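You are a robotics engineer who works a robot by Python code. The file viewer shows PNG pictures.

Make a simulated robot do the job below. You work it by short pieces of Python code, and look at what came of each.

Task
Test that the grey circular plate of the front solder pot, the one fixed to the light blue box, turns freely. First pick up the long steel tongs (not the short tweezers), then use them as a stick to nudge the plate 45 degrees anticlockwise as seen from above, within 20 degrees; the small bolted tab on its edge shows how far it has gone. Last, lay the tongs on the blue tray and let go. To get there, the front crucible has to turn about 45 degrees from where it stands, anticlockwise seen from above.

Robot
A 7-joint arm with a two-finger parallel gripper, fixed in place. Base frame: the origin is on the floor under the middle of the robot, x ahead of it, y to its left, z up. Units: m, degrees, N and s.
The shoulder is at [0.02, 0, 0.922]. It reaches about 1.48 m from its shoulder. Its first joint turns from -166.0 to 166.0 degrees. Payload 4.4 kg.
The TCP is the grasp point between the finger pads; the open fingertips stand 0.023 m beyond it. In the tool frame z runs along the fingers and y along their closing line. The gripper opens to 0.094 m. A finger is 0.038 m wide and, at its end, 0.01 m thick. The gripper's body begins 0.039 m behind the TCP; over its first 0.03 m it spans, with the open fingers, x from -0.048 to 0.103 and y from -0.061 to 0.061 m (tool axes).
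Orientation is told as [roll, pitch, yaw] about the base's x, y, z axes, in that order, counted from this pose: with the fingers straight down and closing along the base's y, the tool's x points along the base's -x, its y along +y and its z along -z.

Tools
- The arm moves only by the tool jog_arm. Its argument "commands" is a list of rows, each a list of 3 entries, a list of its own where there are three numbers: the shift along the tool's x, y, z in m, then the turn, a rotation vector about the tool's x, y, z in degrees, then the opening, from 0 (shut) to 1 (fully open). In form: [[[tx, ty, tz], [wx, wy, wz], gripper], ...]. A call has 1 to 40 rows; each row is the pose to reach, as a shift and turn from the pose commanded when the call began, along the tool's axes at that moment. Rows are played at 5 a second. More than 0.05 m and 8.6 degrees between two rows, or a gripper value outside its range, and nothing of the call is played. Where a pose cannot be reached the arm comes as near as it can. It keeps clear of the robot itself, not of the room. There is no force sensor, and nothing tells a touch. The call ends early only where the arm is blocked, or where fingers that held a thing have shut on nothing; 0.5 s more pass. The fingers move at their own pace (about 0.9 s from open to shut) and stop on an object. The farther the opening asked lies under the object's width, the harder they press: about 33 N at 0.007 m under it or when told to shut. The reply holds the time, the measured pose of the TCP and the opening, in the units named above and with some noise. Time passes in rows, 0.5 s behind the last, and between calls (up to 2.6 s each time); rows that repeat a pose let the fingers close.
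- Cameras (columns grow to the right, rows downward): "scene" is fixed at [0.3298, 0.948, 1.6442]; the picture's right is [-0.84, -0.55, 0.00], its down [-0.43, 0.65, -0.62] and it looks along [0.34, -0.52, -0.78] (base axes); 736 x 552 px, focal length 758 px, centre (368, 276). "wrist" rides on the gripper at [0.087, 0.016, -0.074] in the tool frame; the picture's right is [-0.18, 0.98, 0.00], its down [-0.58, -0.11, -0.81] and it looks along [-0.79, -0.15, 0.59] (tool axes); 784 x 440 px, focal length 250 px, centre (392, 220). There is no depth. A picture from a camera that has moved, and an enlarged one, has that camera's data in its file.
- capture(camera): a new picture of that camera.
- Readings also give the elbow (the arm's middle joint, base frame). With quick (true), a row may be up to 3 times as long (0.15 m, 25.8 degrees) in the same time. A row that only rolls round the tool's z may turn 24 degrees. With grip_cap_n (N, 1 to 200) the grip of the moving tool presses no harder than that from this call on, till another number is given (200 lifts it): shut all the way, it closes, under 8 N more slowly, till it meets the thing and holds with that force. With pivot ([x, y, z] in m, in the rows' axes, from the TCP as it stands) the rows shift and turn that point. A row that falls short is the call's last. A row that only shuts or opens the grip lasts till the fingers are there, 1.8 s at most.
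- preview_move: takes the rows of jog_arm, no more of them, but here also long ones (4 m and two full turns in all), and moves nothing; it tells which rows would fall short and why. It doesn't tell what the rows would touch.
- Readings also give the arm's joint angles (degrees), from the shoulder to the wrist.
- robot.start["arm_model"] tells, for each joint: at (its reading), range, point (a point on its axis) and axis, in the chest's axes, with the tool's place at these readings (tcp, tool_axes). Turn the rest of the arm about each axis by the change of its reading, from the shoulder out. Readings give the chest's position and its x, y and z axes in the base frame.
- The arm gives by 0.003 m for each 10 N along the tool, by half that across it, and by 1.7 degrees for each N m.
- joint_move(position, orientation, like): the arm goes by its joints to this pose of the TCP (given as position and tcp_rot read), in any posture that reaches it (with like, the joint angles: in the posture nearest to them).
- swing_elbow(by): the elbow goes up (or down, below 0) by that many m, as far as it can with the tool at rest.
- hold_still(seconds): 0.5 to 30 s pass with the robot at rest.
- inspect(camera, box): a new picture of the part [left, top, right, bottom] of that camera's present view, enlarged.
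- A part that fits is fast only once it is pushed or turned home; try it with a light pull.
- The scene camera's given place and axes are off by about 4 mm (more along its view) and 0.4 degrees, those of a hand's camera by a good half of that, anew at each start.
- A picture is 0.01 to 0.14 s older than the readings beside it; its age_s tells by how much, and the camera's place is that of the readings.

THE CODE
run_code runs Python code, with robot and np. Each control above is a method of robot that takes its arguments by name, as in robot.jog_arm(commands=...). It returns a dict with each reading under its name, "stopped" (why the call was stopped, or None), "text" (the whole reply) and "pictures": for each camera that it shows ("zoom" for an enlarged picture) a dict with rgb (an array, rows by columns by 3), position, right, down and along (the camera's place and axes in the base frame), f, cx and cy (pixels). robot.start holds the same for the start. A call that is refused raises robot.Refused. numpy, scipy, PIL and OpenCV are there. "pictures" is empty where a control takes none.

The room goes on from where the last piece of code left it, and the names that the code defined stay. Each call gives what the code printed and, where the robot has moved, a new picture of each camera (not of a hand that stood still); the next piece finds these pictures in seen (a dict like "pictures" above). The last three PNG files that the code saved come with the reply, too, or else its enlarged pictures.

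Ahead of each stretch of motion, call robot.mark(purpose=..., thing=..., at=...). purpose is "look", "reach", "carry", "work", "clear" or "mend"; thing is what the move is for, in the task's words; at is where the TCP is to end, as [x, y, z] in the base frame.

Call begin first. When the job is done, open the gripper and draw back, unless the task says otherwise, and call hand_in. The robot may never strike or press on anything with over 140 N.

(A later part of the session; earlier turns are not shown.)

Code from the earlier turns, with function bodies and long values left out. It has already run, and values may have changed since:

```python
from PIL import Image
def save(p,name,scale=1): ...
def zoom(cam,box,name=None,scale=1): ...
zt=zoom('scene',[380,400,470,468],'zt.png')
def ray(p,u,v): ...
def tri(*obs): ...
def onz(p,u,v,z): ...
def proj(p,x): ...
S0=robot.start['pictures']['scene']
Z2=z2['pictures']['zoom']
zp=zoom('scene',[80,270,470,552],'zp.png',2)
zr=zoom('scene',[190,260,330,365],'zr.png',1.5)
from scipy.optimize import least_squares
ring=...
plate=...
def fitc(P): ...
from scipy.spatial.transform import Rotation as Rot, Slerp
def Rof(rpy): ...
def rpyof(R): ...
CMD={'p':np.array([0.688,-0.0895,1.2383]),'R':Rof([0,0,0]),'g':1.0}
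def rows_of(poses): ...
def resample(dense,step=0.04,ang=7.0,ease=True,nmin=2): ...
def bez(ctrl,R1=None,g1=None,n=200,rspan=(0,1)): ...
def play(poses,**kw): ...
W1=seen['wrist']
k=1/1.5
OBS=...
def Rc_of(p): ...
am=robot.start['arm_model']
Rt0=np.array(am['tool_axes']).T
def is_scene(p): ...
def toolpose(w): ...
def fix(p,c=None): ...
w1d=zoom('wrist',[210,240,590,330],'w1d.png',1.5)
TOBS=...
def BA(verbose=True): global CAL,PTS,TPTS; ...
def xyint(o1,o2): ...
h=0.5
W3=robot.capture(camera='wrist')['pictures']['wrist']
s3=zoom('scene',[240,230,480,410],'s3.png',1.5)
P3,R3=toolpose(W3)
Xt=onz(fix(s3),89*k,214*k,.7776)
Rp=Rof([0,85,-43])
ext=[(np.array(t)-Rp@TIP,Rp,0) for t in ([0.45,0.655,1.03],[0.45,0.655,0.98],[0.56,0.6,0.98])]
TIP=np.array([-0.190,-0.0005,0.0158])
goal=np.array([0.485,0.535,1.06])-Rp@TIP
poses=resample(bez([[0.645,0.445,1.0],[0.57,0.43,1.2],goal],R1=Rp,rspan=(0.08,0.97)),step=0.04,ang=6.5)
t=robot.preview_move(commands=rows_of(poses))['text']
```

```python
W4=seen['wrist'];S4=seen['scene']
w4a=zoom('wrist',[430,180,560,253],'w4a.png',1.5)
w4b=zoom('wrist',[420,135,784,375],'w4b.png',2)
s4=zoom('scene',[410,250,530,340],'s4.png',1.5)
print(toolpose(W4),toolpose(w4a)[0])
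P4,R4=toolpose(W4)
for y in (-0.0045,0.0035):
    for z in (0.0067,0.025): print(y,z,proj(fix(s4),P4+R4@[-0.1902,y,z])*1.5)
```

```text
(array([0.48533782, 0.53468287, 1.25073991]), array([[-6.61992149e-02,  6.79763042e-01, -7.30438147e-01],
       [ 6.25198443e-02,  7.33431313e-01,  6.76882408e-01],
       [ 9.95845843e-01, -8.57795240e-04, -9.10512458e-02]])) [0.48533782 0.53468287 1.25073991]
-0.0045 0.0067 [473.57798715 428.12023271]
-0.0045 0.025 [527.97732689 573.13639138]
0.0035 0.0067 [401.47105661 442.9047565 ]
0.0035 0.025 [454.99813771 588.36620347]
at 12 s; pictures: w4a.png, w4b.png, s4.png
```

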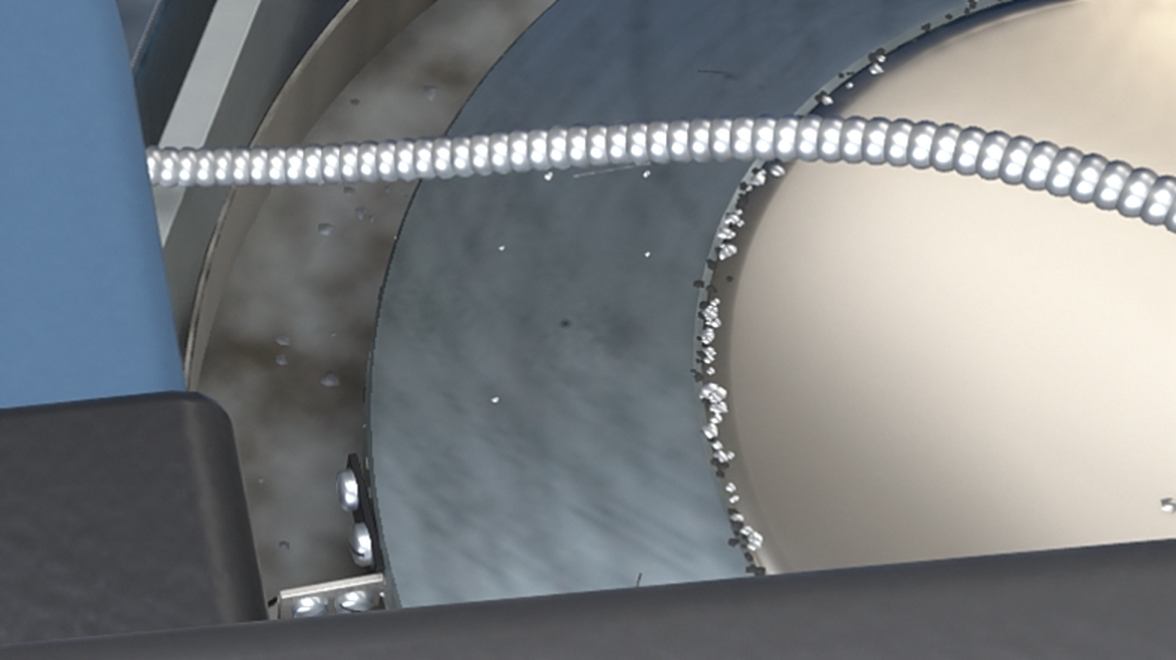

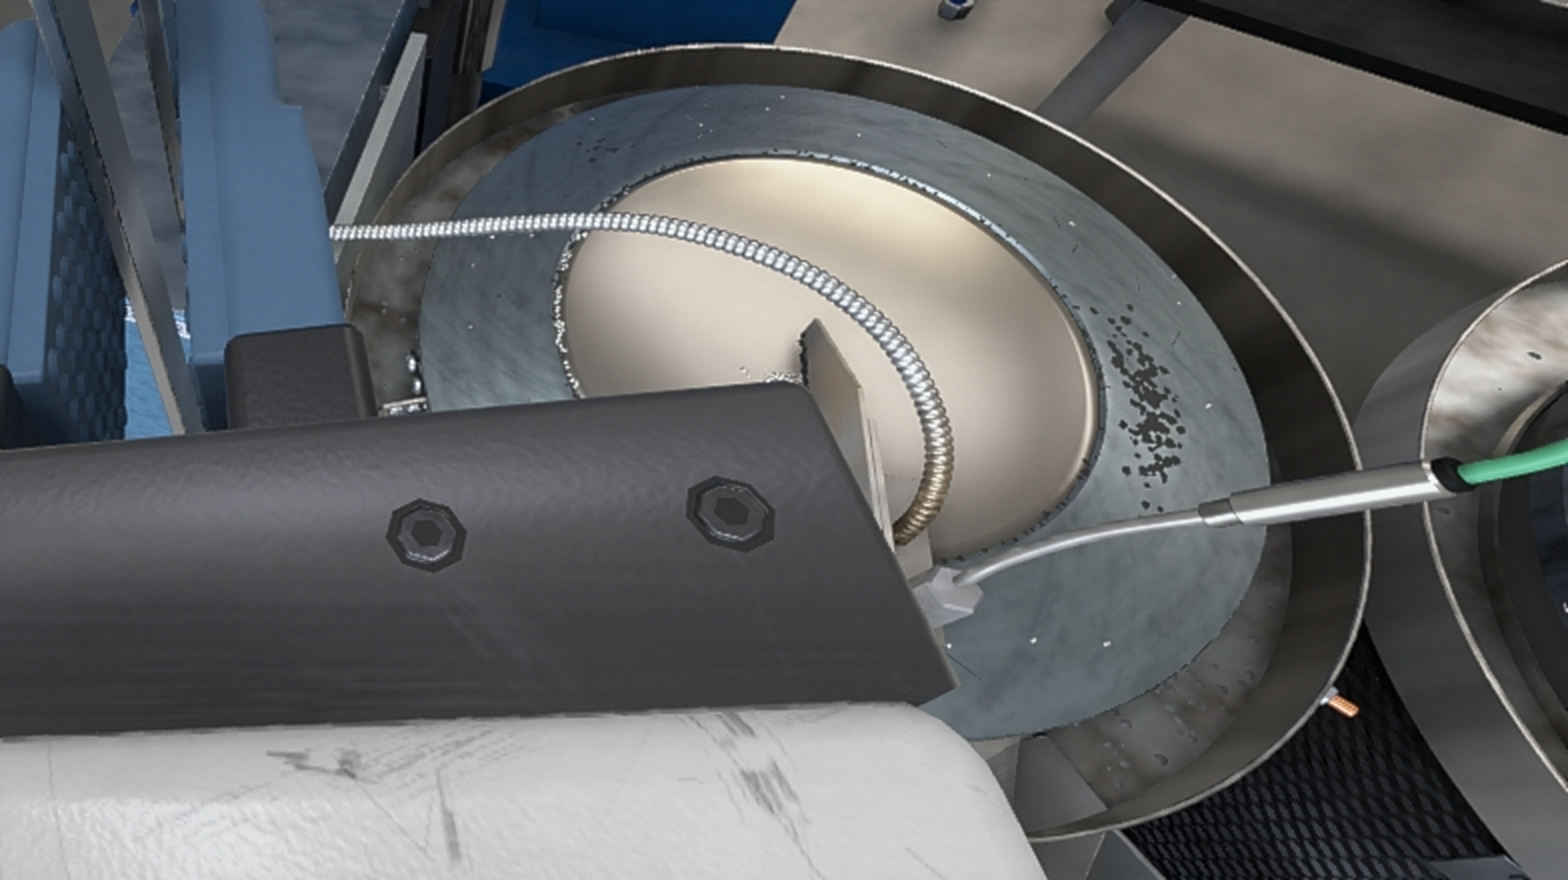

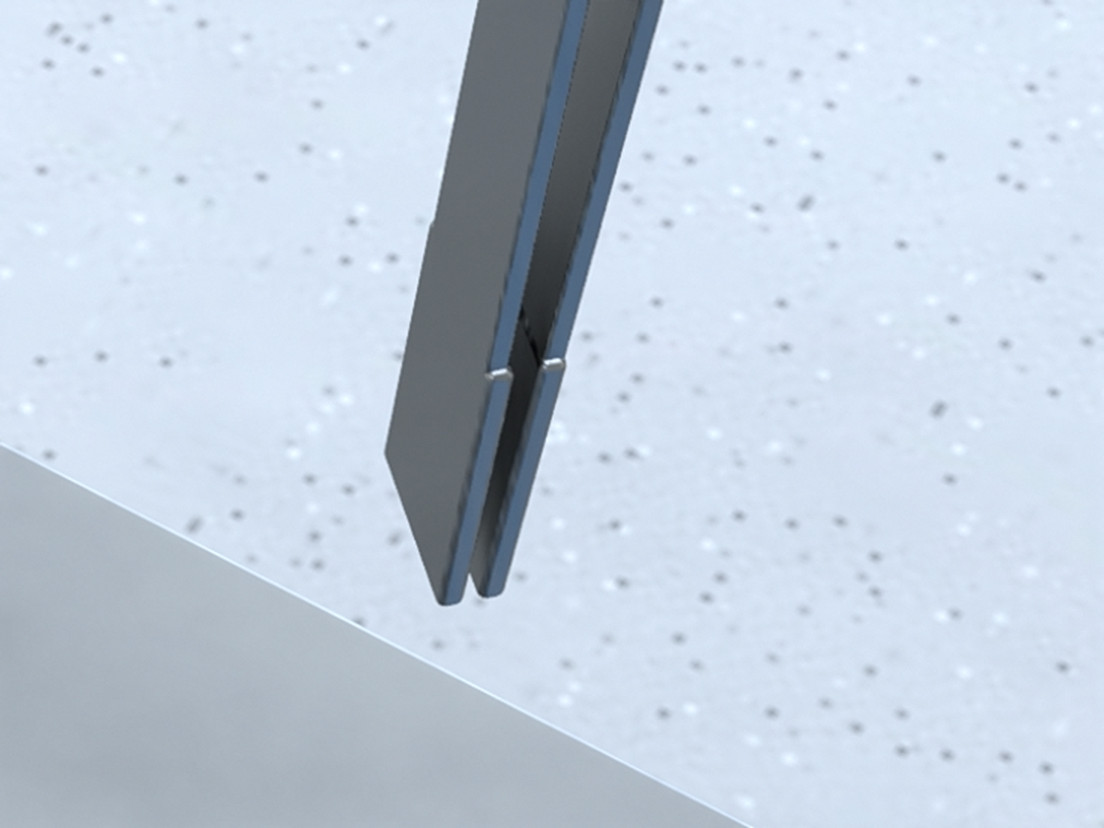

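```python
OBS.update({
'd1':[(Z2,156,338.5),(w4a,495*k,400*k)],
'd2':[(Z2,113,393),(w4a,565*k,324*k)],
'd3':[(Z2,161,467),(w4a,501*k,248*k)],
'd4':[(Z2,60,445),(w4a,647*k,254*k)],
'd5':[(Z2,133,535),(w4a,548*k,176*k)],
'd6':[(Z2,62,524),(w4a,646*k,174*k)],
'd7':[(zp,485*h,455*h),(w4b,1106*h,644*h)],
'd8':[(zp,561*h,440*h),(w4b,1033*h,640*h)],
'd9':[(zp,648*h,420*h),(w4b,948*h,646*h)],
'd10':[(zp,249*h,761*h),(w4b,1208*h,406*h)],
'd11':[(zp,289*h,1053*h),(w4b,1071*h,224*h)],
'tabO':[(zt,394,266),(w4a,280*k,596*k)],
'tc':[(zr,190*k,293*k),(w4b,1442*h,476*h)],
'nut':[(zr,610*k,680*k),(w4b,955*h,588*h)],
})
TOBS['tip1']=([-0.1902,0.003,0.0067],0.001,[(s4,385*k,454*k,W4),(s3,89*k,214*k,W3)])
TOBS['tip2']=([-0.1902,0.003,0.0255],0.001,[(s4,438*k,603*k,W4),(s3,95*k,251*k,W3)])
s4b=zoom('scene',[390,40,540,150],'s4b.png',1.5)
BA()
ringw=[(352,270),(400,175),(480,106),(600,59),(720,43),(860,57),(1000,103),(1130,172),(1250,272),(1330,385),(1368,520),(1358,630),(1300,728),(1200,800),(1080,836)]
platew=[(420,330),(437,250),(500,160),(600,103),(740,85),(900,108),(1050,170),(1170,262),(1245,370),(1270,490),(1245,600),(1170,680),(1060,730)]
def fit3(A,B,z0=1.0):
    def f(x): return np.array([np.linalg.norm((lambda o,d:o+d*(x[2]-o[2])/d[2])(*ray(p,u/2,v/2))[:2]-x[:2])-x[3] for p,L in ((fix(zp),A),(fix(w4b),B)) for u,v in L])
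    s=least_squares(f,[.55,.75,z0,.14]);return s.x.round(4),np.abs(s.fun).max()
print('ring',fit3(ring,ringw));print('plate',fit3(plate,platew))
```

```text
cal [10.5 -3.9 -0.9 -0.3 -2.2  0.3 -2.3 -0.5  5.7 -0.3  0.4  1.2] cost 14.1
hood1 [0.7516 0.5488 0.9416] [0.8 0.7 1.1] [0.5, 0.5]
hood2 [0.7662 0.5891 0.9536] [0.8 0.7 1. ] [0.4, 0.4]
screw3 [0.726  0.3747 0.7596] [1.  0.9 1.4] [0.6, 0.6]
screw2 [0.9576 0.3749 0.7597] [1.  0.9 1.3] [0.3, 0.4, 0.8]
screw1 [1.1893 0.3751 0.7596] [1.5 1.  1.4] [0.2, 0.9, 0.4]
tipA [0.8349 0.4216 0.7782] [0.8 0.8 1. ] [0.3, 0.3, 0.1]
tipB [0.8346 0.4771 0.7784] [0.9 1.  1.1] [0.3, 0.4]
kneeA [0.7906 0.4256 0.7783] [0.9 0.8 1.1] [0.4, 0.3]
kneeB [0.7907 0.4732 0.7783] [0.9 0.8 1.1] [0.3, 0.3]
tr1 [1.06   0.3925 0.7723] [1.3 0.9 1.3] [0.6, 0.7, 0.3]
tr2 [0.8958 0.401  0.7725] [1.2 1.  1.4] [0.3, 0.4]
tr3 [1.0647 0.4987 0.7729] [1.3 1.  1.4] [1.0, 1.3, 0.5]
tr4 [0.8996 0.5055 0.7724] [0.9 0.9 1.3] [0.1, 1.0, 1.3]
bin1 [0.687  0.6214 0.7568] [1.1 1.3 1.4] [0.1, 0.1]
bin2 [0.7854 0.5845 0.7578] [1.7 1.1 1.4] [0.2, 0.1]
lab1 [0.7076 0.6119 0.8026] [1. 1. 1.] [0.1, 0.0]
lab2 [0.7076 0.6119 0.8228] [1.  0.9 0.9] [0.1, 0.1]
lab3 [0.7637 0.5911 0.8232] [1.3 0.9 0.9] [0.4, 0.2]
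lab4 [0.7633 0.5909 0.8032] [1.3 1.  1. ] [0.1, 0.0]
hs [0.7538 0.592  0.8603] [1.  0.8 0.8] [0.0, 0.0]
d1 [0.4616 0.6805 1.0083] [0.6 0.8 1.6] [0.1, 0.1]
d2 [0.4621 0.6974 1.0109] [0.6 0.9 1.6] [0.0, 0.0]
d3 [0.4452 0.7049 1.008 ] [0.7 0.9 1.6] [0.1, 0.1]
d4 [0.4647 0.7145 1.0136] [0.7 0.9 1.6] [0.0, 0.0]
d5 [0.4423 0.721  1.0083] [0.7 1.  1.6] [0.3, 0.6]
d6 [0.4553 0.7284 1.0121] [0.7 1.  1.6] [0.1, 0.2]
d7 [0.6613 0.7081 1.0077] [1.1 0.8 1.5] [0.1, 0.1]
d8 [0.6466 0.6949 1.01  ] [1.  0.8 1.5] [0.1, 0.1]
d9 [0.6315 0.6778 1.0098] [1.  0.7 1.5] [0.2, 0.2]
d10 [0.6531 0.8036 1.0079] [1.1 1.2 1.5] [0.1, 0.1]
d11 [0.5961 0.8504 1.0088] [1.  1.4 1.6] [0.1, 0.1]
tabO [0.4558 0.6356 0.9989] [0.6 0.7 1.6] [0.2, 0.4]
tc [0.6395 0.6925 1.14  ] [0.9 0.9 1. ] [0.6, 0.2]
nut [0.6133 0.6684 1.0567] [0.9 0.7 1.3] [0.1, 0.1]
L0a [ 0.0187 -0.0472  0.0226] [0.6 0.7 0.8] [0.1]
L0b [-0.0185 -0.0474  0.0233] [0.8 0.6 0.8] [0.2]
R0a [0.0188 0.0474 0.0227] [0.6 0.6 0.9] [0.1]
R0b [-0.0183  0.0476  0.0235] [1.  0.6 0.9] [0.2]
L1a [ 0.0188 -0.0384  0.0224] [0.6 0.6 0.8] [0.3, 0.5]
L1b [-0.0186 -0.0385  0.0232] [0.8 0.6 0.8] [0.2]
R1a [0.0191 0.0384 0.0224] [0.5 0.5 0.7] [0.2, 0.4]
R1b [-0.0183  0.0385  0.0236] [1.  0.5 0.9] [0.2]
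sc4 [ 0.027   0.0389 -0.0476] [0.7 0.5 0.7] [0.1, 0.3]
sc3 [ 0.0269  0.0213 -0.0478] [0.8 0.5 0.7] [0.0, 0.2]
sc2 [ 0.0268 -0.0211 -0.0477] [1.1 0.8 0.7] [0.1, 0.5]
tip1 [-0.1904  0.0034  0.0066] [0.7 0.6 0.7] [0.9, 1.0]
tip2 [-0.1903  0.0036  0.0253] [0.7 0.6 0.7] [0.8, 0.7]
ring (array([0.5496, 0.7487, 0.9975, 0.1599]), np.float64(0.0016025732991144237))
plate (array([0.5519, 0.7477, 1.0041, 0.1316]), np.float64(0.0012627559850185432))
at 12 s; pictures: s4b.png
```

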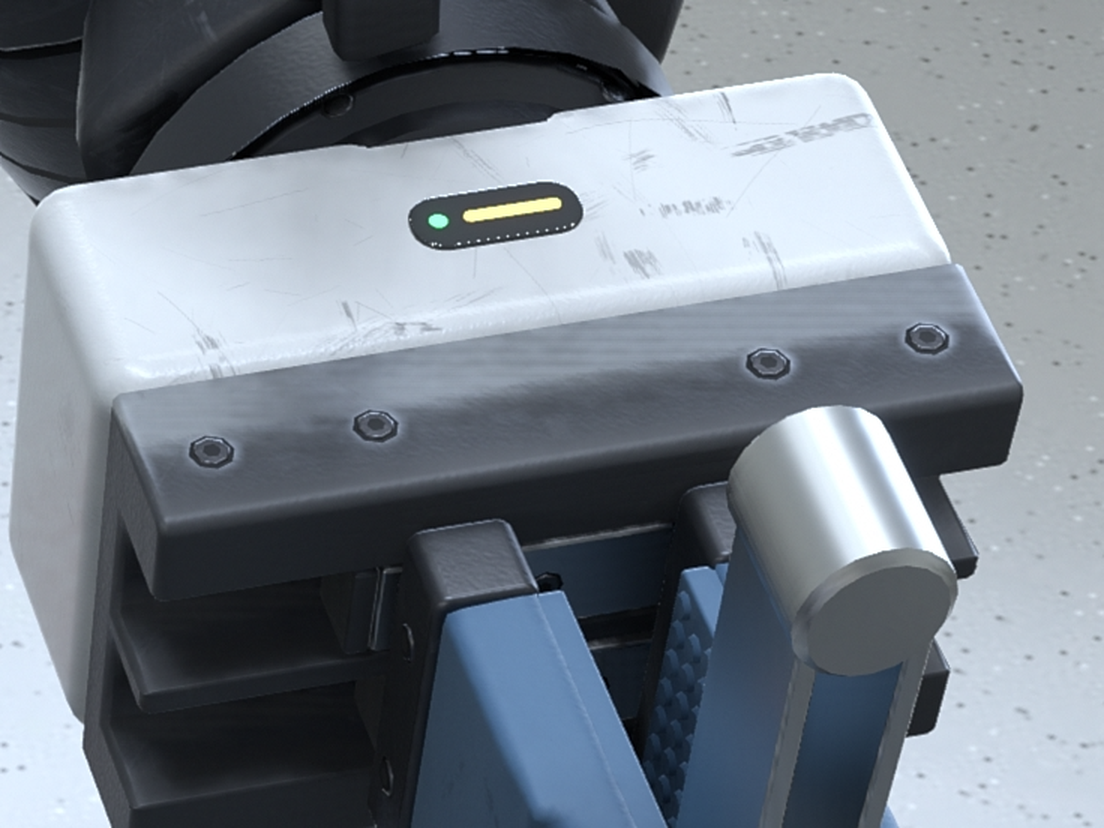

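```python
TOBS['sc4'][2].append((s4b,211*k,451*k,W4));TOBS['sc3'][2].append((s4b,375*k,425*k,W4));TOBS['sc2'][2].append((s4b,768*k,363*k,W4))
TOBS['sc1']=([0.03,-0.04,-0.045],0.03,[(w1d,86*k,369*k,W1),(s4b,927*k,338*k,W4)])
OBS.update({'g1':[(Z2,262,495),(w4a,330*k,380*k)],'g2':[(Z2,304,527),(w4a,283*k,341*k)],'g3':[(Z2,277,353),(w4a,284*k,545*k)],'tabB':[(zt,325,490),(w4a,352*k,455*k)],'tabI':[(zt,277,289),(w4a,383*k,580*k)]})
BA(False)
for n in ('g1','g2','g3','tabO','tabI','tabB','tc','nut','d1'): print(n,PTS[n].round(4),tri(*[(fix(p),u,v) for p,u,v in OBS[n]])[1])
print(TPTS['tip1'],TPTS['tip2'])
RING=fit3(ring,ringw)[0];PL=fit3(plate,platew)[0];print(RING,PL)
C=PL[:2]
def pol(x): 
    d=np.array(x)[:2]-C;return round(float(np.hypot(*d)),4),round(float(np.degrees(np.arctan2(d[1],d[0]))),1),round(float(x[2]),4)
for n in ('g1','g2','g3','tabO','tabI','tabB','d1','d7','d10'): print(n,pol(PTS[n]))
print('blade',pol(onz(fix(zt),437,368,PTS['g3'][2]+.002)),pol(onz(fix(zt),318,396,PTS['g3'][2]+.002)))
hs_=np.array([(700,432),(740,480),(800,520),(880,570),(960,612),(1040,650),(1120,682),(1200,710),(1280,730),(1360,743),(1440,746),(1470,746)])/2
hw_=np.array([(335,232),(400,231),(480,227),(560,221),(640,223),(720,239),(800,269),(860,310),(910,365),(937,440)])/2
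tt=np.linspace(0,len(hs_)-1,600);HS=np.c_[np.interp(tt,range(len(hs_)),hs_[:,0]),np.interp(tt,range(len(hs_)),hs_[:,1])]
fz,fw=fix(zp),fix(w4b);HOSE=[]
for u,v in hw_:
    L=[tri((fz,*q),(fw,u,v)) for q in HS];i=int(np.argmin([l[1][0] for l in L]));HOSE.append(L[i][0]);print(L[i],pol(L[i][0]))
for z in (1.0,1.02,1.04): print('bracket',pol(onz(fix(zt),696,155,z)),'box',pol(onz(fix(Z2),501,154,z)))
print('post',pol(onz(fix(zr),834*k,560*k,RING[2])))
```

```text
cal [ 9.7 -4.3 -1.9 -0.6 -1.6 -0.6 -2.4 -0.4  5.8 -0.6  1.3  1.1] cost 17.2
g1 [0.4296 0.6851 0.9725] [0.0001, 0.0001]
g2 [0.418  0.6863 0.9724] [0.0001, 0.0001]
g3 [0.444  0.6539 0.9727] [0.0001, 0.0001]
tabO [0.4559 0.6357 0.9987] [0.0001, 0.0001]
tabI [0.4656 0.6468 1.0009] [0.0006, 0.0006]
tabB [0.4486 0.6635 0.9977] [0.0001, 0.0001]
tc [0.6399 0.6927 1.1398] [0.0003, 0.0003]
nut [0.6137 0.6685 1.0565] [0.0002, 0.0002]
d1 [0.4618 0.6806 1.0081] [0.0001, 0.0001]
[-0.19036671  0.00358337  0.00640139] [-0.19027342  0.00375814  0.02511598]
[0.5499 0.7489 0.9972 0.1601] [0.5522 0.7479 1.0038 0.1318]
g1 (0.1378, -152.9, 0.9725)
g2 (0.1477, -155.3, 0.9724)
g3 (0.1434, -139.0, 0.9727)
tabO (0.1479, -130.6, 0.9987)
tabI (0.1331, -130.6, 1.0009)
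tabB (0.1336, -140.8, 0.9977)
d1 (0.1127, -143.4, 1.0081)
d7 (0.1165, -19.8, 1.0074)
d10 (0.1158, 29.0, 1.0075)
blade (0.1538, -131.7, 0.9747) (0.1391, -131.6, 0.9747)
(array([0.4095, 0.6619, 1.0474]), [0.0, 0.0]) (0.1666, -148.9, 1.0474)
(array([0.4291, 0.6749, 1.0508]), [0.0, 0.0]) (0.1431, -149.3, 1.0508)
(array([0.4526, 0.6882, 1.0593]), [0.0, 0.0]) (0.1161, -149.1, 1.0593)
(array([0.4743, 0.6987, 1.0702]), [0.0, 0.0]) (0.0921, -147.7, 1.0702)
(array([0.4953, 0.7061, 1.0792]), [0.0, 0.0]) (0.0706, -143.7, 1.0792)
(array([0.5167, 0.7103, 1.0848]), [0.0001, 0.0001]) (0.0517, -133.4, 1.0848)
(array([0.5382, 0.7119, 1.0872]), [0.0, 0.0]) (0.0386, -111.3, 1.0872)
(array([0.5562, 0.7106, 1.0851]), [0.0001, 0.0001]) (0.0375, -83.9, 1.0851)
(array([0.5738, 0.7067, 1.0793]), [0.0, 0.0]) (0.0465, -62.3, 1.0793)
(array([0.5903, 0.6982, 1.0676]), [0.0, 0.0]) (0.0626, -52.5, 1.0676)
bracket (0.1861, -129.7, 1.0) box (0.2023, -130.6, 1.0)
bracket (0.1805, -132.6, 1.02) box (0.1963, -133.3, 1.02)
bracket (0.1754, -135.7, 1.04) box (0.1908, -136.2, 1.04)
post (0.1581, -60.5, 0.9972)
at 12 s; pictures: none, as the robot has not moved
```

```python
def mirror(p,z):
    M=np.array([1,1,-1.]);return dict(p,position=p['position']*M+[0,0,2*z],right=p['right']*M,down=p['down']*M,along=p['along']*M)
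mz=mirror(fix(zp),1.014);fs=fix(S0)
print(proj(mz,PTS['tc'])*2)
cab=np.array([(213,297),(191,270),(192,240),(180,200),(160,152),(92,0)]);tt=np.linspace(0,5,400);CB=np.c_[np.interp(tt,range(6),cab[:,0]),np.interp(tt,range(6),cab[:,1])]
for u,v in [(622,740),(650,805),(680,870),(697,930),(712,1080)]:
    L=[tri((fs,*q),(mz,u/2,v/2)) for q in CB];print(L[int(np.argmin([l[1][0] for l in L]))])
TIP=np.array([-0.1903,-0.0002,0.0158])
def tippose(a,z,psi,rad=0.146):
    R=Rof([0,85,psi]);t=np.array([C[0]+rad*np.cos(np.radians(a)),C[1]+rad*np.sin(np.radians(a)),z])
    return t-R@TIP,R,0.0
pg,Rg,_=tippose(-137.8,1.012,-46)
poses=resample(bez([np.array([0.48,0.62,1.055])-Rg@TIP,pg+[0,0,0.03],pg],R1=Rg),step=0.028)
print([ (p+R@TIP).round(3).tolist() for p,R,g in poses])
t=robot.preview_move(commands=rows_of(poses+[tippose(-137.8,0.985,-46),tippose(-114,0.985,-33),tippose(-90,0.985,-20)]))['text'];print(t)
assert 'every row' in t
robot.mark(purpose='reach',thing="bolted tab on the front pot's plate",at=tippose(-137.8,0.985,-46)[0].round(3).tolist())
r=play(poses)
W5=robot.capture(camera='wrist')['pictures']['wrist'];P5,R5=toolpose(W5)
s5=zoom('scene',[370,385,490,475],'s5.png',1.5)
print(pol(P5+R5@TIP),[proj(fix(s5),P5+R5@TPTS[n])*1.5 for n in ('tip1','tip2')])
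```

```text
[645.82059674 662.65406459]
(array([0.6898, 0.6717, 1.2869]), [0.0, 0.0])
(array([0.6319, 0.7111, 1.1941]), [0.0, 0.0])
(array([0.6151, 0.7196, 1.204 ]), [0.0, 0.0])
(array([0.6047, 0.7274, 1.2199]), [0.0, 0.0])
(array([0.6222, 0.7253, 1.3849]), [0.0, 0.0])
[[0.485, 0.543, 1.059], [0.483, 0.559, 1.058], [0.478, 0.582, 1.055], [0.471, 0.605, 1.051], [0.462, 0.626, 1.045], [0.451, 0.643, 1.033], [0.445, 0.649, 1.02], [0.444, 0.65, 1.012]]
every row is in reach
t: 13.7
position: [0.4435, 0.6515, 1.2017]
tcp_rot: [1.2, 84.8, -44.8]
width: 0.0116
joint angles: [-43.9, 6.5, 18.0, 101.5, 85.7, 87.0, 54.0]
elbow: [0.1806, 0.1588, 1.5448]
joints allow a turn about the tool's z of: [120.0, -230.0]
chest position: [0.0008, 0.0005, 0.922]
chest axes: [[1.0, 0.0, 0.0], [0.0, 1.0, 0.0], [0.0, 0.0, 1.0]]
stopped None cmd [0.4436 0.6506 1.203 ] [ -0.  85. -46.]
(0.1469, -137.8, 1.0108) [array([524.8401078 , 469.32285317]), array([566.05529245, 647.35234376])]
at 14 s; pictures: scene, wrist, s5.png
```

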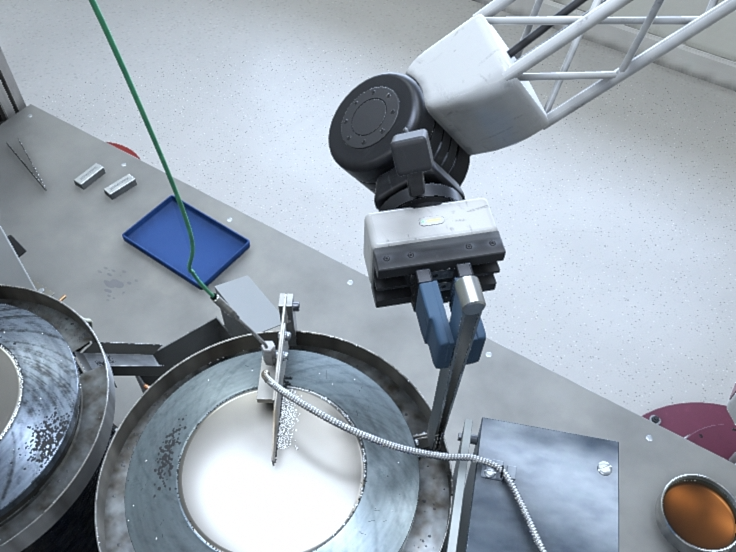

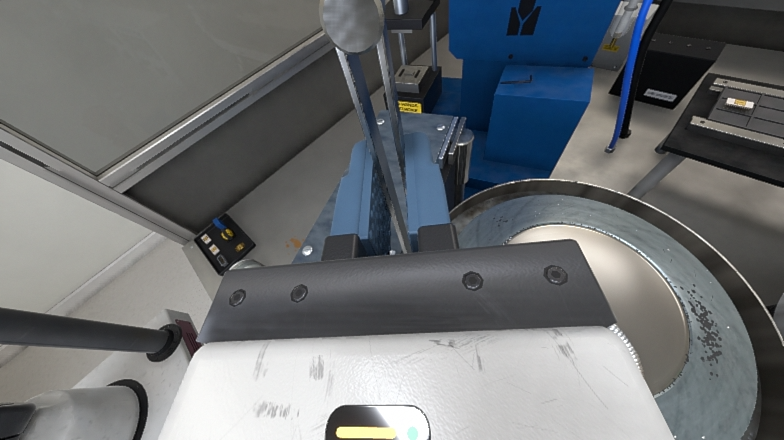

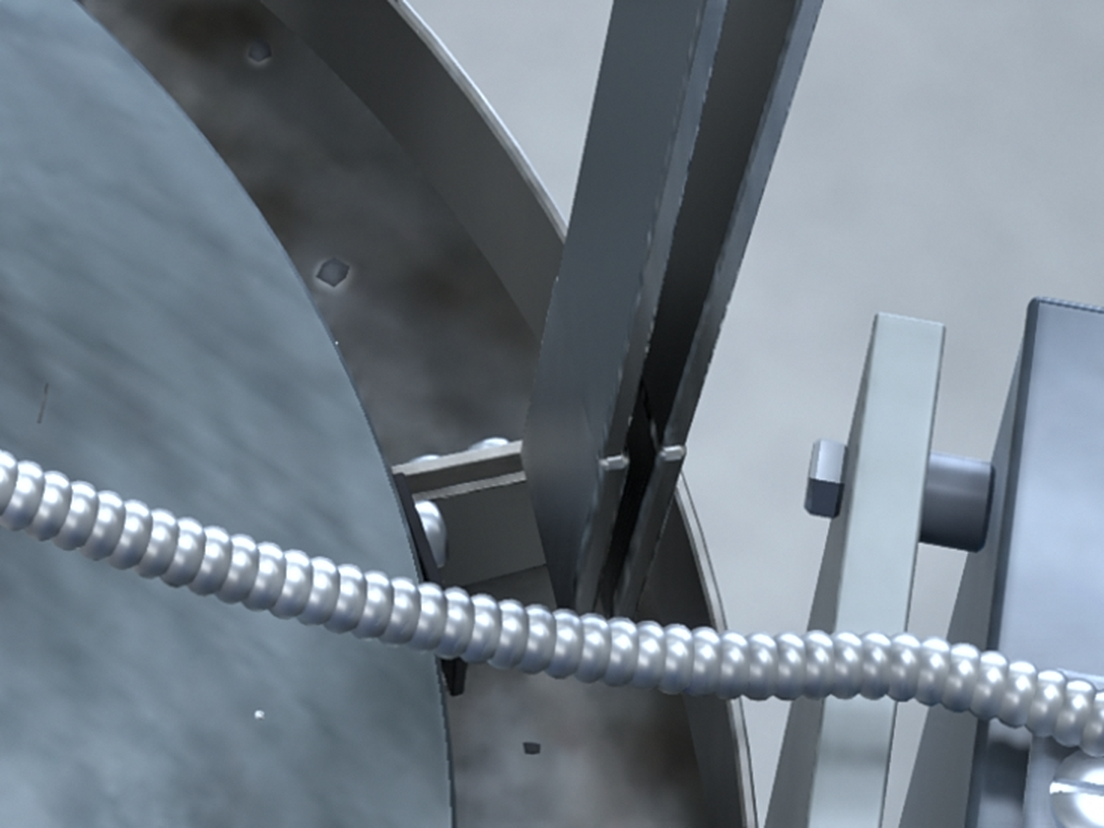

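```python
def psi_of(a): return -46+(a+137.8)*26/47.8
pe=tippose(-90,0.985,-20)[0]
robot.mark(purpose='work',thing='grey circular plate of the front solder pot',at=pe.round(3).tolist())
poses=[tippose(-137.9,z,-46,0.1455) for z in (1.006,0.997,0.989)]+[tippose(a,0.986,psi_of(a),0.1455) for a in (-137.2,-136,-134.7,-133.2,-131.4,-129.4,-127.4,-125.6,-124.2,-123.4)]
r=play(poses)
W6=robot.capture(camera='wrist')['pictures']['wrist'];P6,R6=toolpose(W6)
s6=zoom('scene',[350,365,490,470],'s6.png',1.5)
print(pol(P6+R6@TIP),[proj(fix(s6),P6+R6@TPTS[n])*1.5 for n in ('tip1','tip2')])
```

```text
t: 16.7
position: [0.4704, 0.6275, 1.1778]
tcp_rot: [2.0, 85.2, -36.5]
width: 0.0116
joint angles: [-41.3, 9.5, 18.5, 99.3, 80.0, 95.2, 51.7]
elbow: [0.212, 0.1692, 1.5325]
joints allow a turn about the tool's z of: [120.0, -230.0]
chest position: [0.0008, 0.0005, 0.922]
chest axes: [[1.0, 0.0, 0.0], [0.0, 1.0, 0.0], [0.0, 0.0, 1.0]]
stopped None cmd [0.4716 0.6271 1.177 ] [  0.   85.  -38.2]
(0.1466, -123.9, 0.9856) [array([492.72033196, 406.35140371]), array([544.15595352, 543.39714822])]
at 17 s; pictures: scene, wrist, s6.png
```

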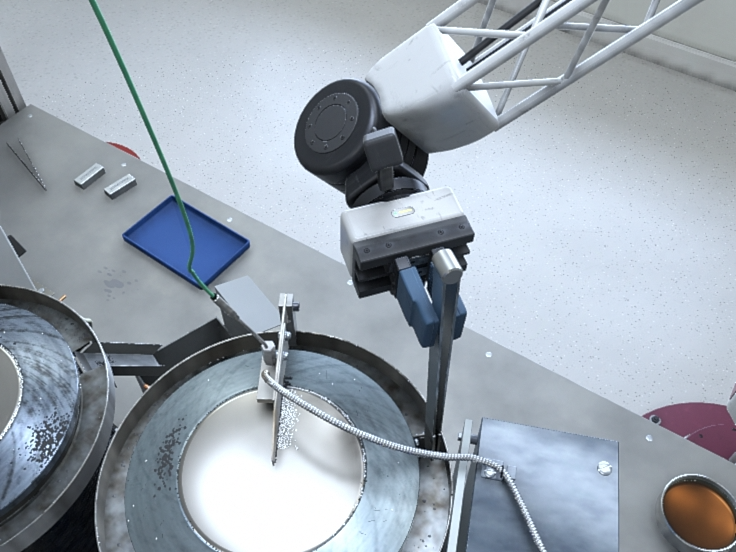

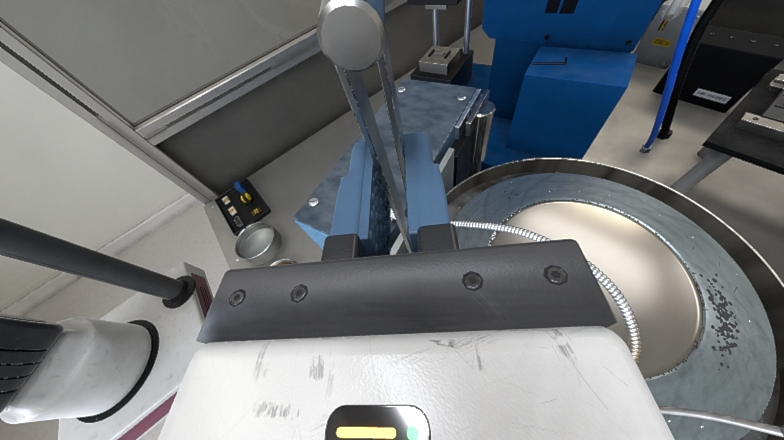

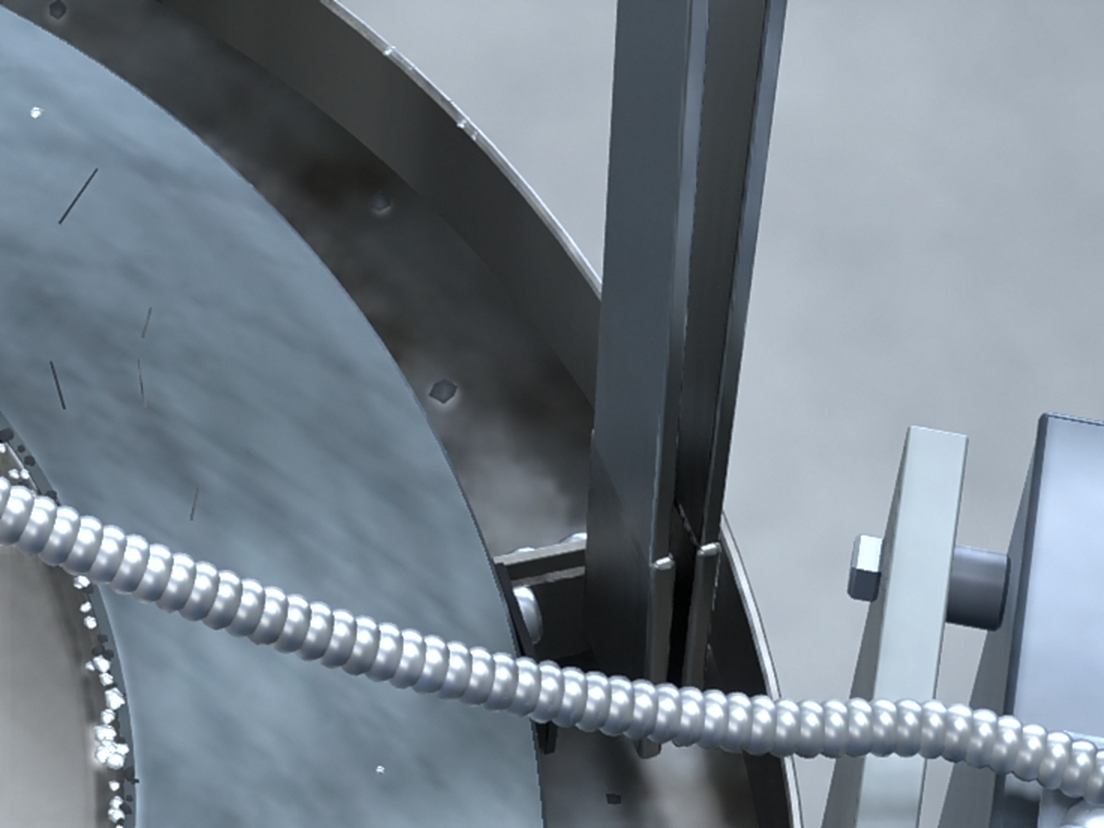

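```python
print('d1 pred',proj(fix(s6),PTS['d1'])*1.5,'obs 380,769', pol(onz(fix(s6),380*k,769*k,PTS['d1'][2])),pol(PTS['d1']))
print('arm deflection',Rot.from_matrix(CMD['R'].T@R6).as_rotvec(degrees=True),Rot.from_matrix(CMD['R'].T@toolpose(seen['wrist'])[1]).as_rotvec(degrees=True),'before',Rot.from_matrix(Rg.T@R5).as_rotvec(degrees=True),Rot.from_matrix(Rp.T@R4).as_rotvec(degrees=True))
for z in (0.98,0.985,0.99): print(pol(onz(fix(s6),641*k,755*k,z)),R6.T@(onz(fix(s6),641*k,755*k,z)-P6))
s6b=zoom('scene',[390,410,470,470],'s6b.png',1.5)
s6c=zoom('scene',[350,230,510,350],'s6c.png',1.5)
w6=zoom('wrist',[250,0,500,260],'w6.png',2)
im=np.asarray(Image.open('s6b.png')).astype(float);Image.fromarray((255*(im/255)**0.55).astype(np.uint8)).save('s6b.png')
```

```text
d1 pred [379.36522909 770.9670027 ] obs 380,769 (0.1128, -143.3, 1.0081) (0.1127, -143.4, 1.0081)
arm deflection [-0.34704263  0.17897898 -0.02487759] [-0.34704263  0.17897898 -0.02487759] before [-0.13723757 -0.24034405  0.01170695] [ 0.17853582 -0.22416436  0.03337259]
(0.1467, -138.3, 0.98) [-0.19281809  0.00139392  0.052843  ]
(0.1459, -139.2, 0.985) [-0.18766257  0.00255975  0.05448966]
(0.1452, -140.1, 0.99) [-0.18250706  0.00372559  0.05613631]
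at 17 s; pictures: s6c.png, w6.png, s6b.png
```

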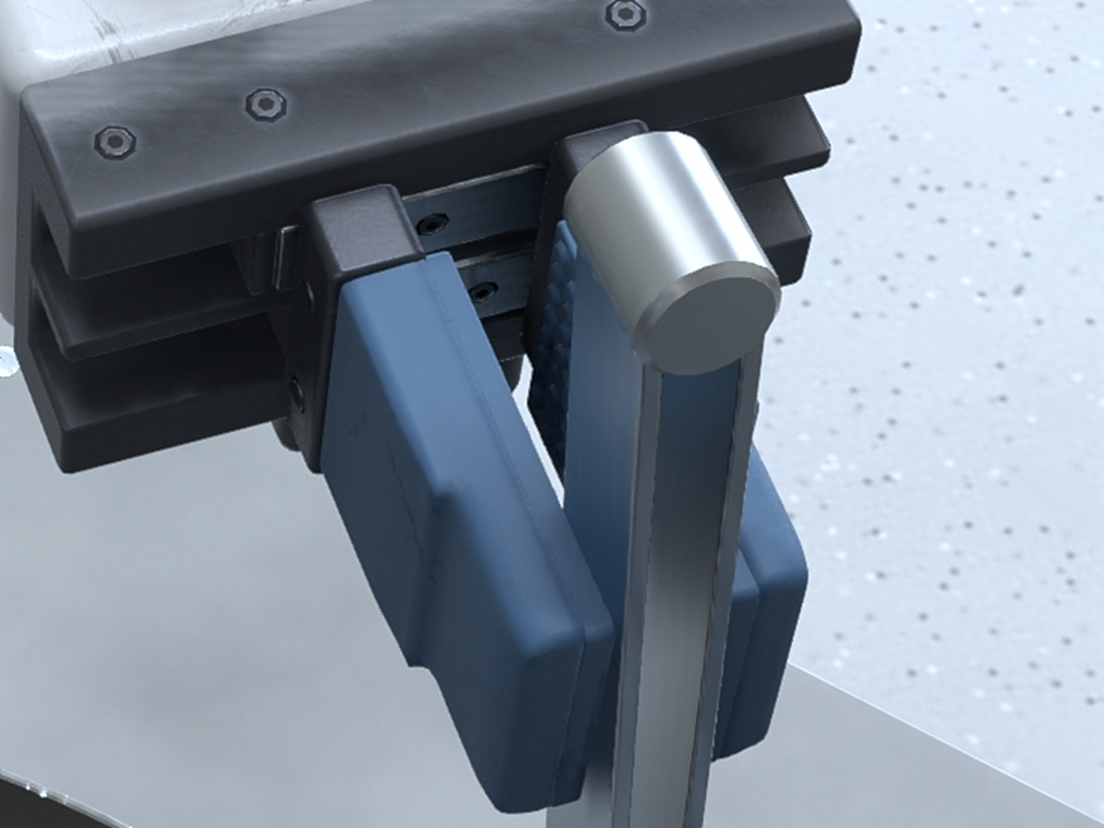

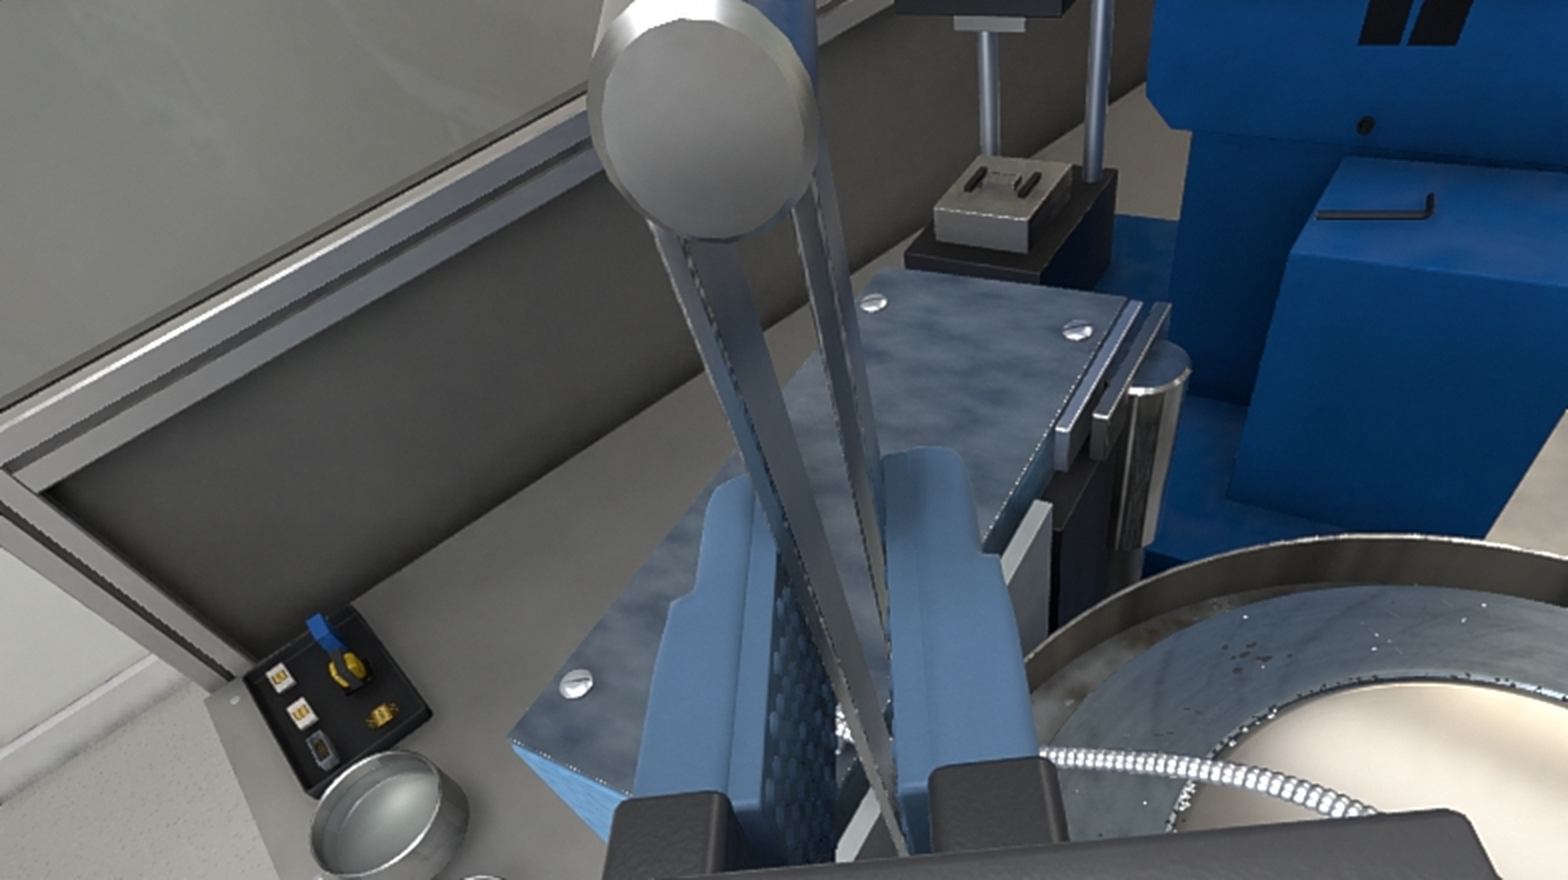

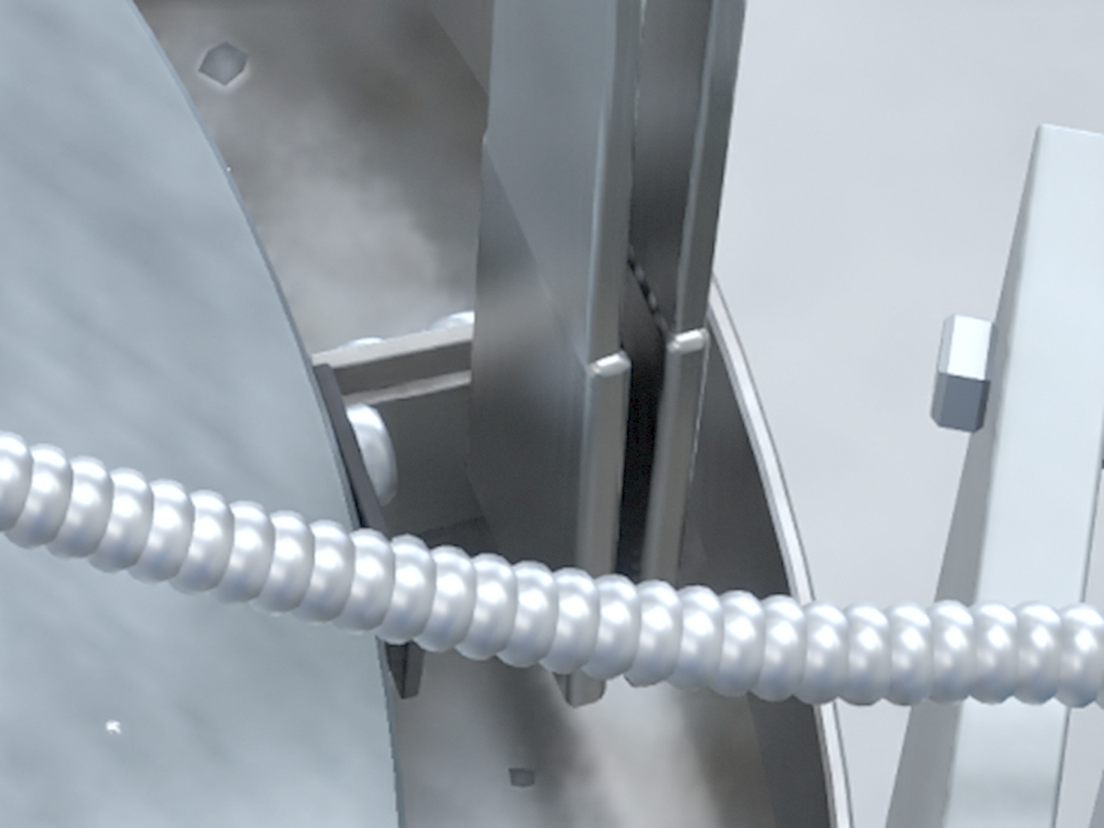

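```python
def intool(p,u,v,P,R,axis,val):
    o,d=ray(fix(p),u,v);o=R.T@(o-P);d=R.T@d;return o+d*(val-o[axis])/d[axis]
KN2=intool(s4,486*k,374*k,P4,R4,0,-0.146);KN1=intool(s4,431*k,224*k,P4,R4,0,-0.146)
HB=intool(s4b,878*k,617*k,P4,R4,0,0.0655);HT=intool(W4,351.5,21,P4,R4,2,0.0045)
print(KN1,KN2,HB,HT)
MODEL={'tip1':TPTS['tip1'],'tip2':TPTS['tip2'],'kn1':KN1,'kn2':KN2,'hb':HB,'ht':HT}
def grip_T(x): return Rot.from_rotvec([0,x[0],x[3]],degrees=True).as_matrix(),np.array([x[1],0,x[2]])
def fitgrip(obs,P,R):
    def f(x):
        G,t=grip_T(x)
        return np.r_[np.concatenate([(proj(fix(p),P+(x[4:7] if is_scene(p) else 0)+R@(G@MODEL[n]+t))-[u,v])/p['f']*(758 if is_scene(p) else 250)/0.5 for n,p,u,v in obs]),x[3]/1.0,x[4:7]/0.001]
    s=least_squares(f,np.zeros(7),x_scale=[1,.001,.001,1,.001,.001,.001]);print('grip',s.x.round(4),s.fun.round(1));return s.x
gx=fitgrip([('tip2',s6b,568*k,703*k),('tip1',s6b,468*k,480*k),('kn2',s6b,588*k,368*k),('kn1',s6b,484*k,140*k),('hb',s6c,712*k,322*k),('ht',w6,703*h,122*h)],P6,R6)
TIP0=TIP.copy();G,t=grip_T(gx);TIP=G@TIP0+t;print(TIP,pol(P6+gx[4:]+R6@TIP),pol(CMD['p']+CMD['R']@TIP))
# local radii near the tab, from the scene camera
print('ring top',[pol(onz(fix(s6b),u*k,v*k,RING[2])) for u,v in ((712,290),(760,450),(792,590),(832,800))])
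print('plate edge',[pol(onz(fix(s6b),u*k,v*k,PL[2])) for u,v in ((230,175),(310,355),(378,640))])
print('bolt',[pol(onz(fix(s6b),395*k,455*k,z)) for z in (0.988,0.992,0.995)])
print('ring further',[pol(onz(fix(zp),u/2,v/2,RING[2])) for u,v in ring[9:16]])
print('plate further',[pol(onz(fix(zp),u/2,v/2,PL[2])) for u,v in plate[7:13]])
def fk(q):
    R=np.eye(3);t=np.zeros(3)
    for i in range(7):
        a=np.array(am['axis'][i]);a=a/np.linalg.norm(a);p=np.array(am['point'][i])
        Ri=Rot.from_rotvec(a*np.radians(q[i]-am['at'][i])).as_matrix();t=t+R@(p-Ri@p);R=R@Ri
    return R@am['tcp']+t+[0,0,0.922],R@Rt0
def ik(p,R,q0):
    def f(q):
        a,b=fk(q);return np.r_[(a-p)*1000,Rot.from_matrix(R.T@b).as_rotvec(degrees=True)*10,(q-q0)*0.02]
    return least_squares(f,q0).x
q=np.array(r['joint angles'],float)
for psi in (-50,-70,-90,-100,-105,-110,-115,-120):
    p,R,_=tippose(-136,0.987,psi,0.1475);q=ik(p,R,q);print(psi,q.round(0))
```

```text
[-0.146       0.00452495  0.00674457] [-0.146       0.00460094  0.02489282] [ 0.0655     -0.00014104  0.02607088] [ 0.06496703 -0.00011402  0.0045    ]
grip [ 8.6217e+00 -1.2000e-03  3.8000e-03 -3.5100e-02  6.0000e-04 -1.1000e-03
  1.2000e-03] [ 0.4  0.5  0.7 -1.  -0.3  0.4  0.2 -0.2 -0.7  0.8 -1.   0.1 -0.   0.6
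 -1.1  1.2]
[-1.86955159e-01 -8.46119124e-05  4.79684321e-02] (0.1478, -136.0, 0.9874) (0.1463, -136.1, 0.9865)
ring top [(0.1608, -131.0, 0.9972), (0.1605, -135.4, 0.9972), (0.1603, -139.0, 0.9972), (0.1606, -144.4, 0.9972)]
plate edge [(0.1312, -124.9, 1.0038), (0.1316, -131.1, 1.0038), (0.1314, -140.3, 1.0038)]
bolt [(0.138, -131.7, 0.988), (0.1372, -132.4, 0.992), (0.1367, -133.0, 0.995)]
ring further [(0.1583, -64.1, 0.9972), (0.1585, -74.3, 0.9972), (0.1586, -84.0, 0.9972), (0.1587, -96.8, 0.9972), (0.1594, -108.6, 0.9972), (0.1592, -120.3, 0.9972), (0.1598, -132.2, 0.9972)]
plate further [(0.1312, -66.5, 1.0038), (0.1316, -78.6, 1.0038), (0.132, -91.7, 1.0038), (0.1319, -107.1, 1.0038), (0.132, -119.8, 1.0038), (0.1314, -131.4, 1.0038)]
-50 [-41.   6.  19. 103.  87.  86.  52.]
-70 [-42.  -0.  20. 110. 101.  70.  49.]
-90 [-46.  -6.  22. 115. 120.  54.  41.]
-100 [-48.  -8.  24. 116. 134.  46.  33.]
-105 [-50.  -9.  24. 116. 142.  43.  28.]
-110 [-52. -10.  25. 117. 151.  40.  22.]
-115 [-53. -11.  26. 117. 161.  38.  14.]
-120 [-55. -12.  26. 117. 172.  37.   6.]
at 17 s; pictures: none, as the robot has not moved
```

```python
def tippose(a,z,psi,rad=0.147,beta=82):
    R=Rof([0,beta,psi]);t=np.array([C[0]+rad*np.cos(np.radians(a)),C[1]+rad*np.sin(np.radians(a)),z])
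    return t-R@TIP,R,0.0
dense=[]
for s in np.linspace(0,1,100):
    e=min(1,s*4)
    dense.append(tippose(-136.1-0.9*e,0.9865,-38.2+(-110+38.2)*s,0.1463+0.001*e,85-3*e))
poses=resample(dense,ang=5.5)
t=robot.preview_move(commands=rows_of(poses+[tippose(-120,0.9865,-105),tippose(-105,0.9865,-100),tippose(-88,0.9865,-92)]))['text'];print(len(poses),t)
assert 'every row' in t
robot.mark(purpose='mend',thing='long steel tongs',at=poses[-1][0].round(3).tolist())
r=play(poses)
def check(box,name):
    W=robot.capture(camera='wrist')['pictures']['wrist'];P,R=toolpose(W)
    s=zoom('scene',box)
    im=Image.fromarray((255*(np.asarray(s['rgb'])/255.)**0.65).astype(np.uint8));im.resize((1104,828),Image.LANCZOS).save(name)
    G,t=grip_T(gx)
    print('tip',pol(P+R@TIP),'defl',Rot.from_matrix(CMD['R'].T@R).as_rotvec(degrees=True).round(2),{n:(proj(fix(s),P+R@(G@MODEL[n]+t))*1.5).round().tolist() for n in ('tip1','tip2','kn1','kn2')})
    return W,P,R,s
W7,P7,R7,s7=check([380,395,480,470],'s7.png')
```

```text
16 every row is in reach
t: 20.2
position: [0.4368, 0.6275, 1.1781]
tcp_rot: [2.1, 81.8, -108.0]
width: 0.0116
joint angles: [-52.3, -9.0, 23.3, 116.2, 149.4, 36.0, 22.7]
elbow: [0.0682, 0.0615, 1.571]
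joints allow a turn about the tool's z of: [150.0, -200.0]
chest position: [0.0008, 0.0005, 0.922]
chest axes: [[1.0, 0.0, 0.0], [0.0, 1.0, 0.0], [0.0, 0.0, 1.0]]
stopped None cmd [0.4372 0.6272 1.1783] [   0.   82. -110.]
tip (0.1485, -136.2, 0.9856) defl [-0.13 -0.14 -0.3 ] {'tip1': [634.0, 545.0], 'tip2': [464.0, 663.0], 'kn1': [668.0, 296.0], 'kn2': [496.0, 415.0]}
at 20 s; pictures: scene, wrist, s7.png
```

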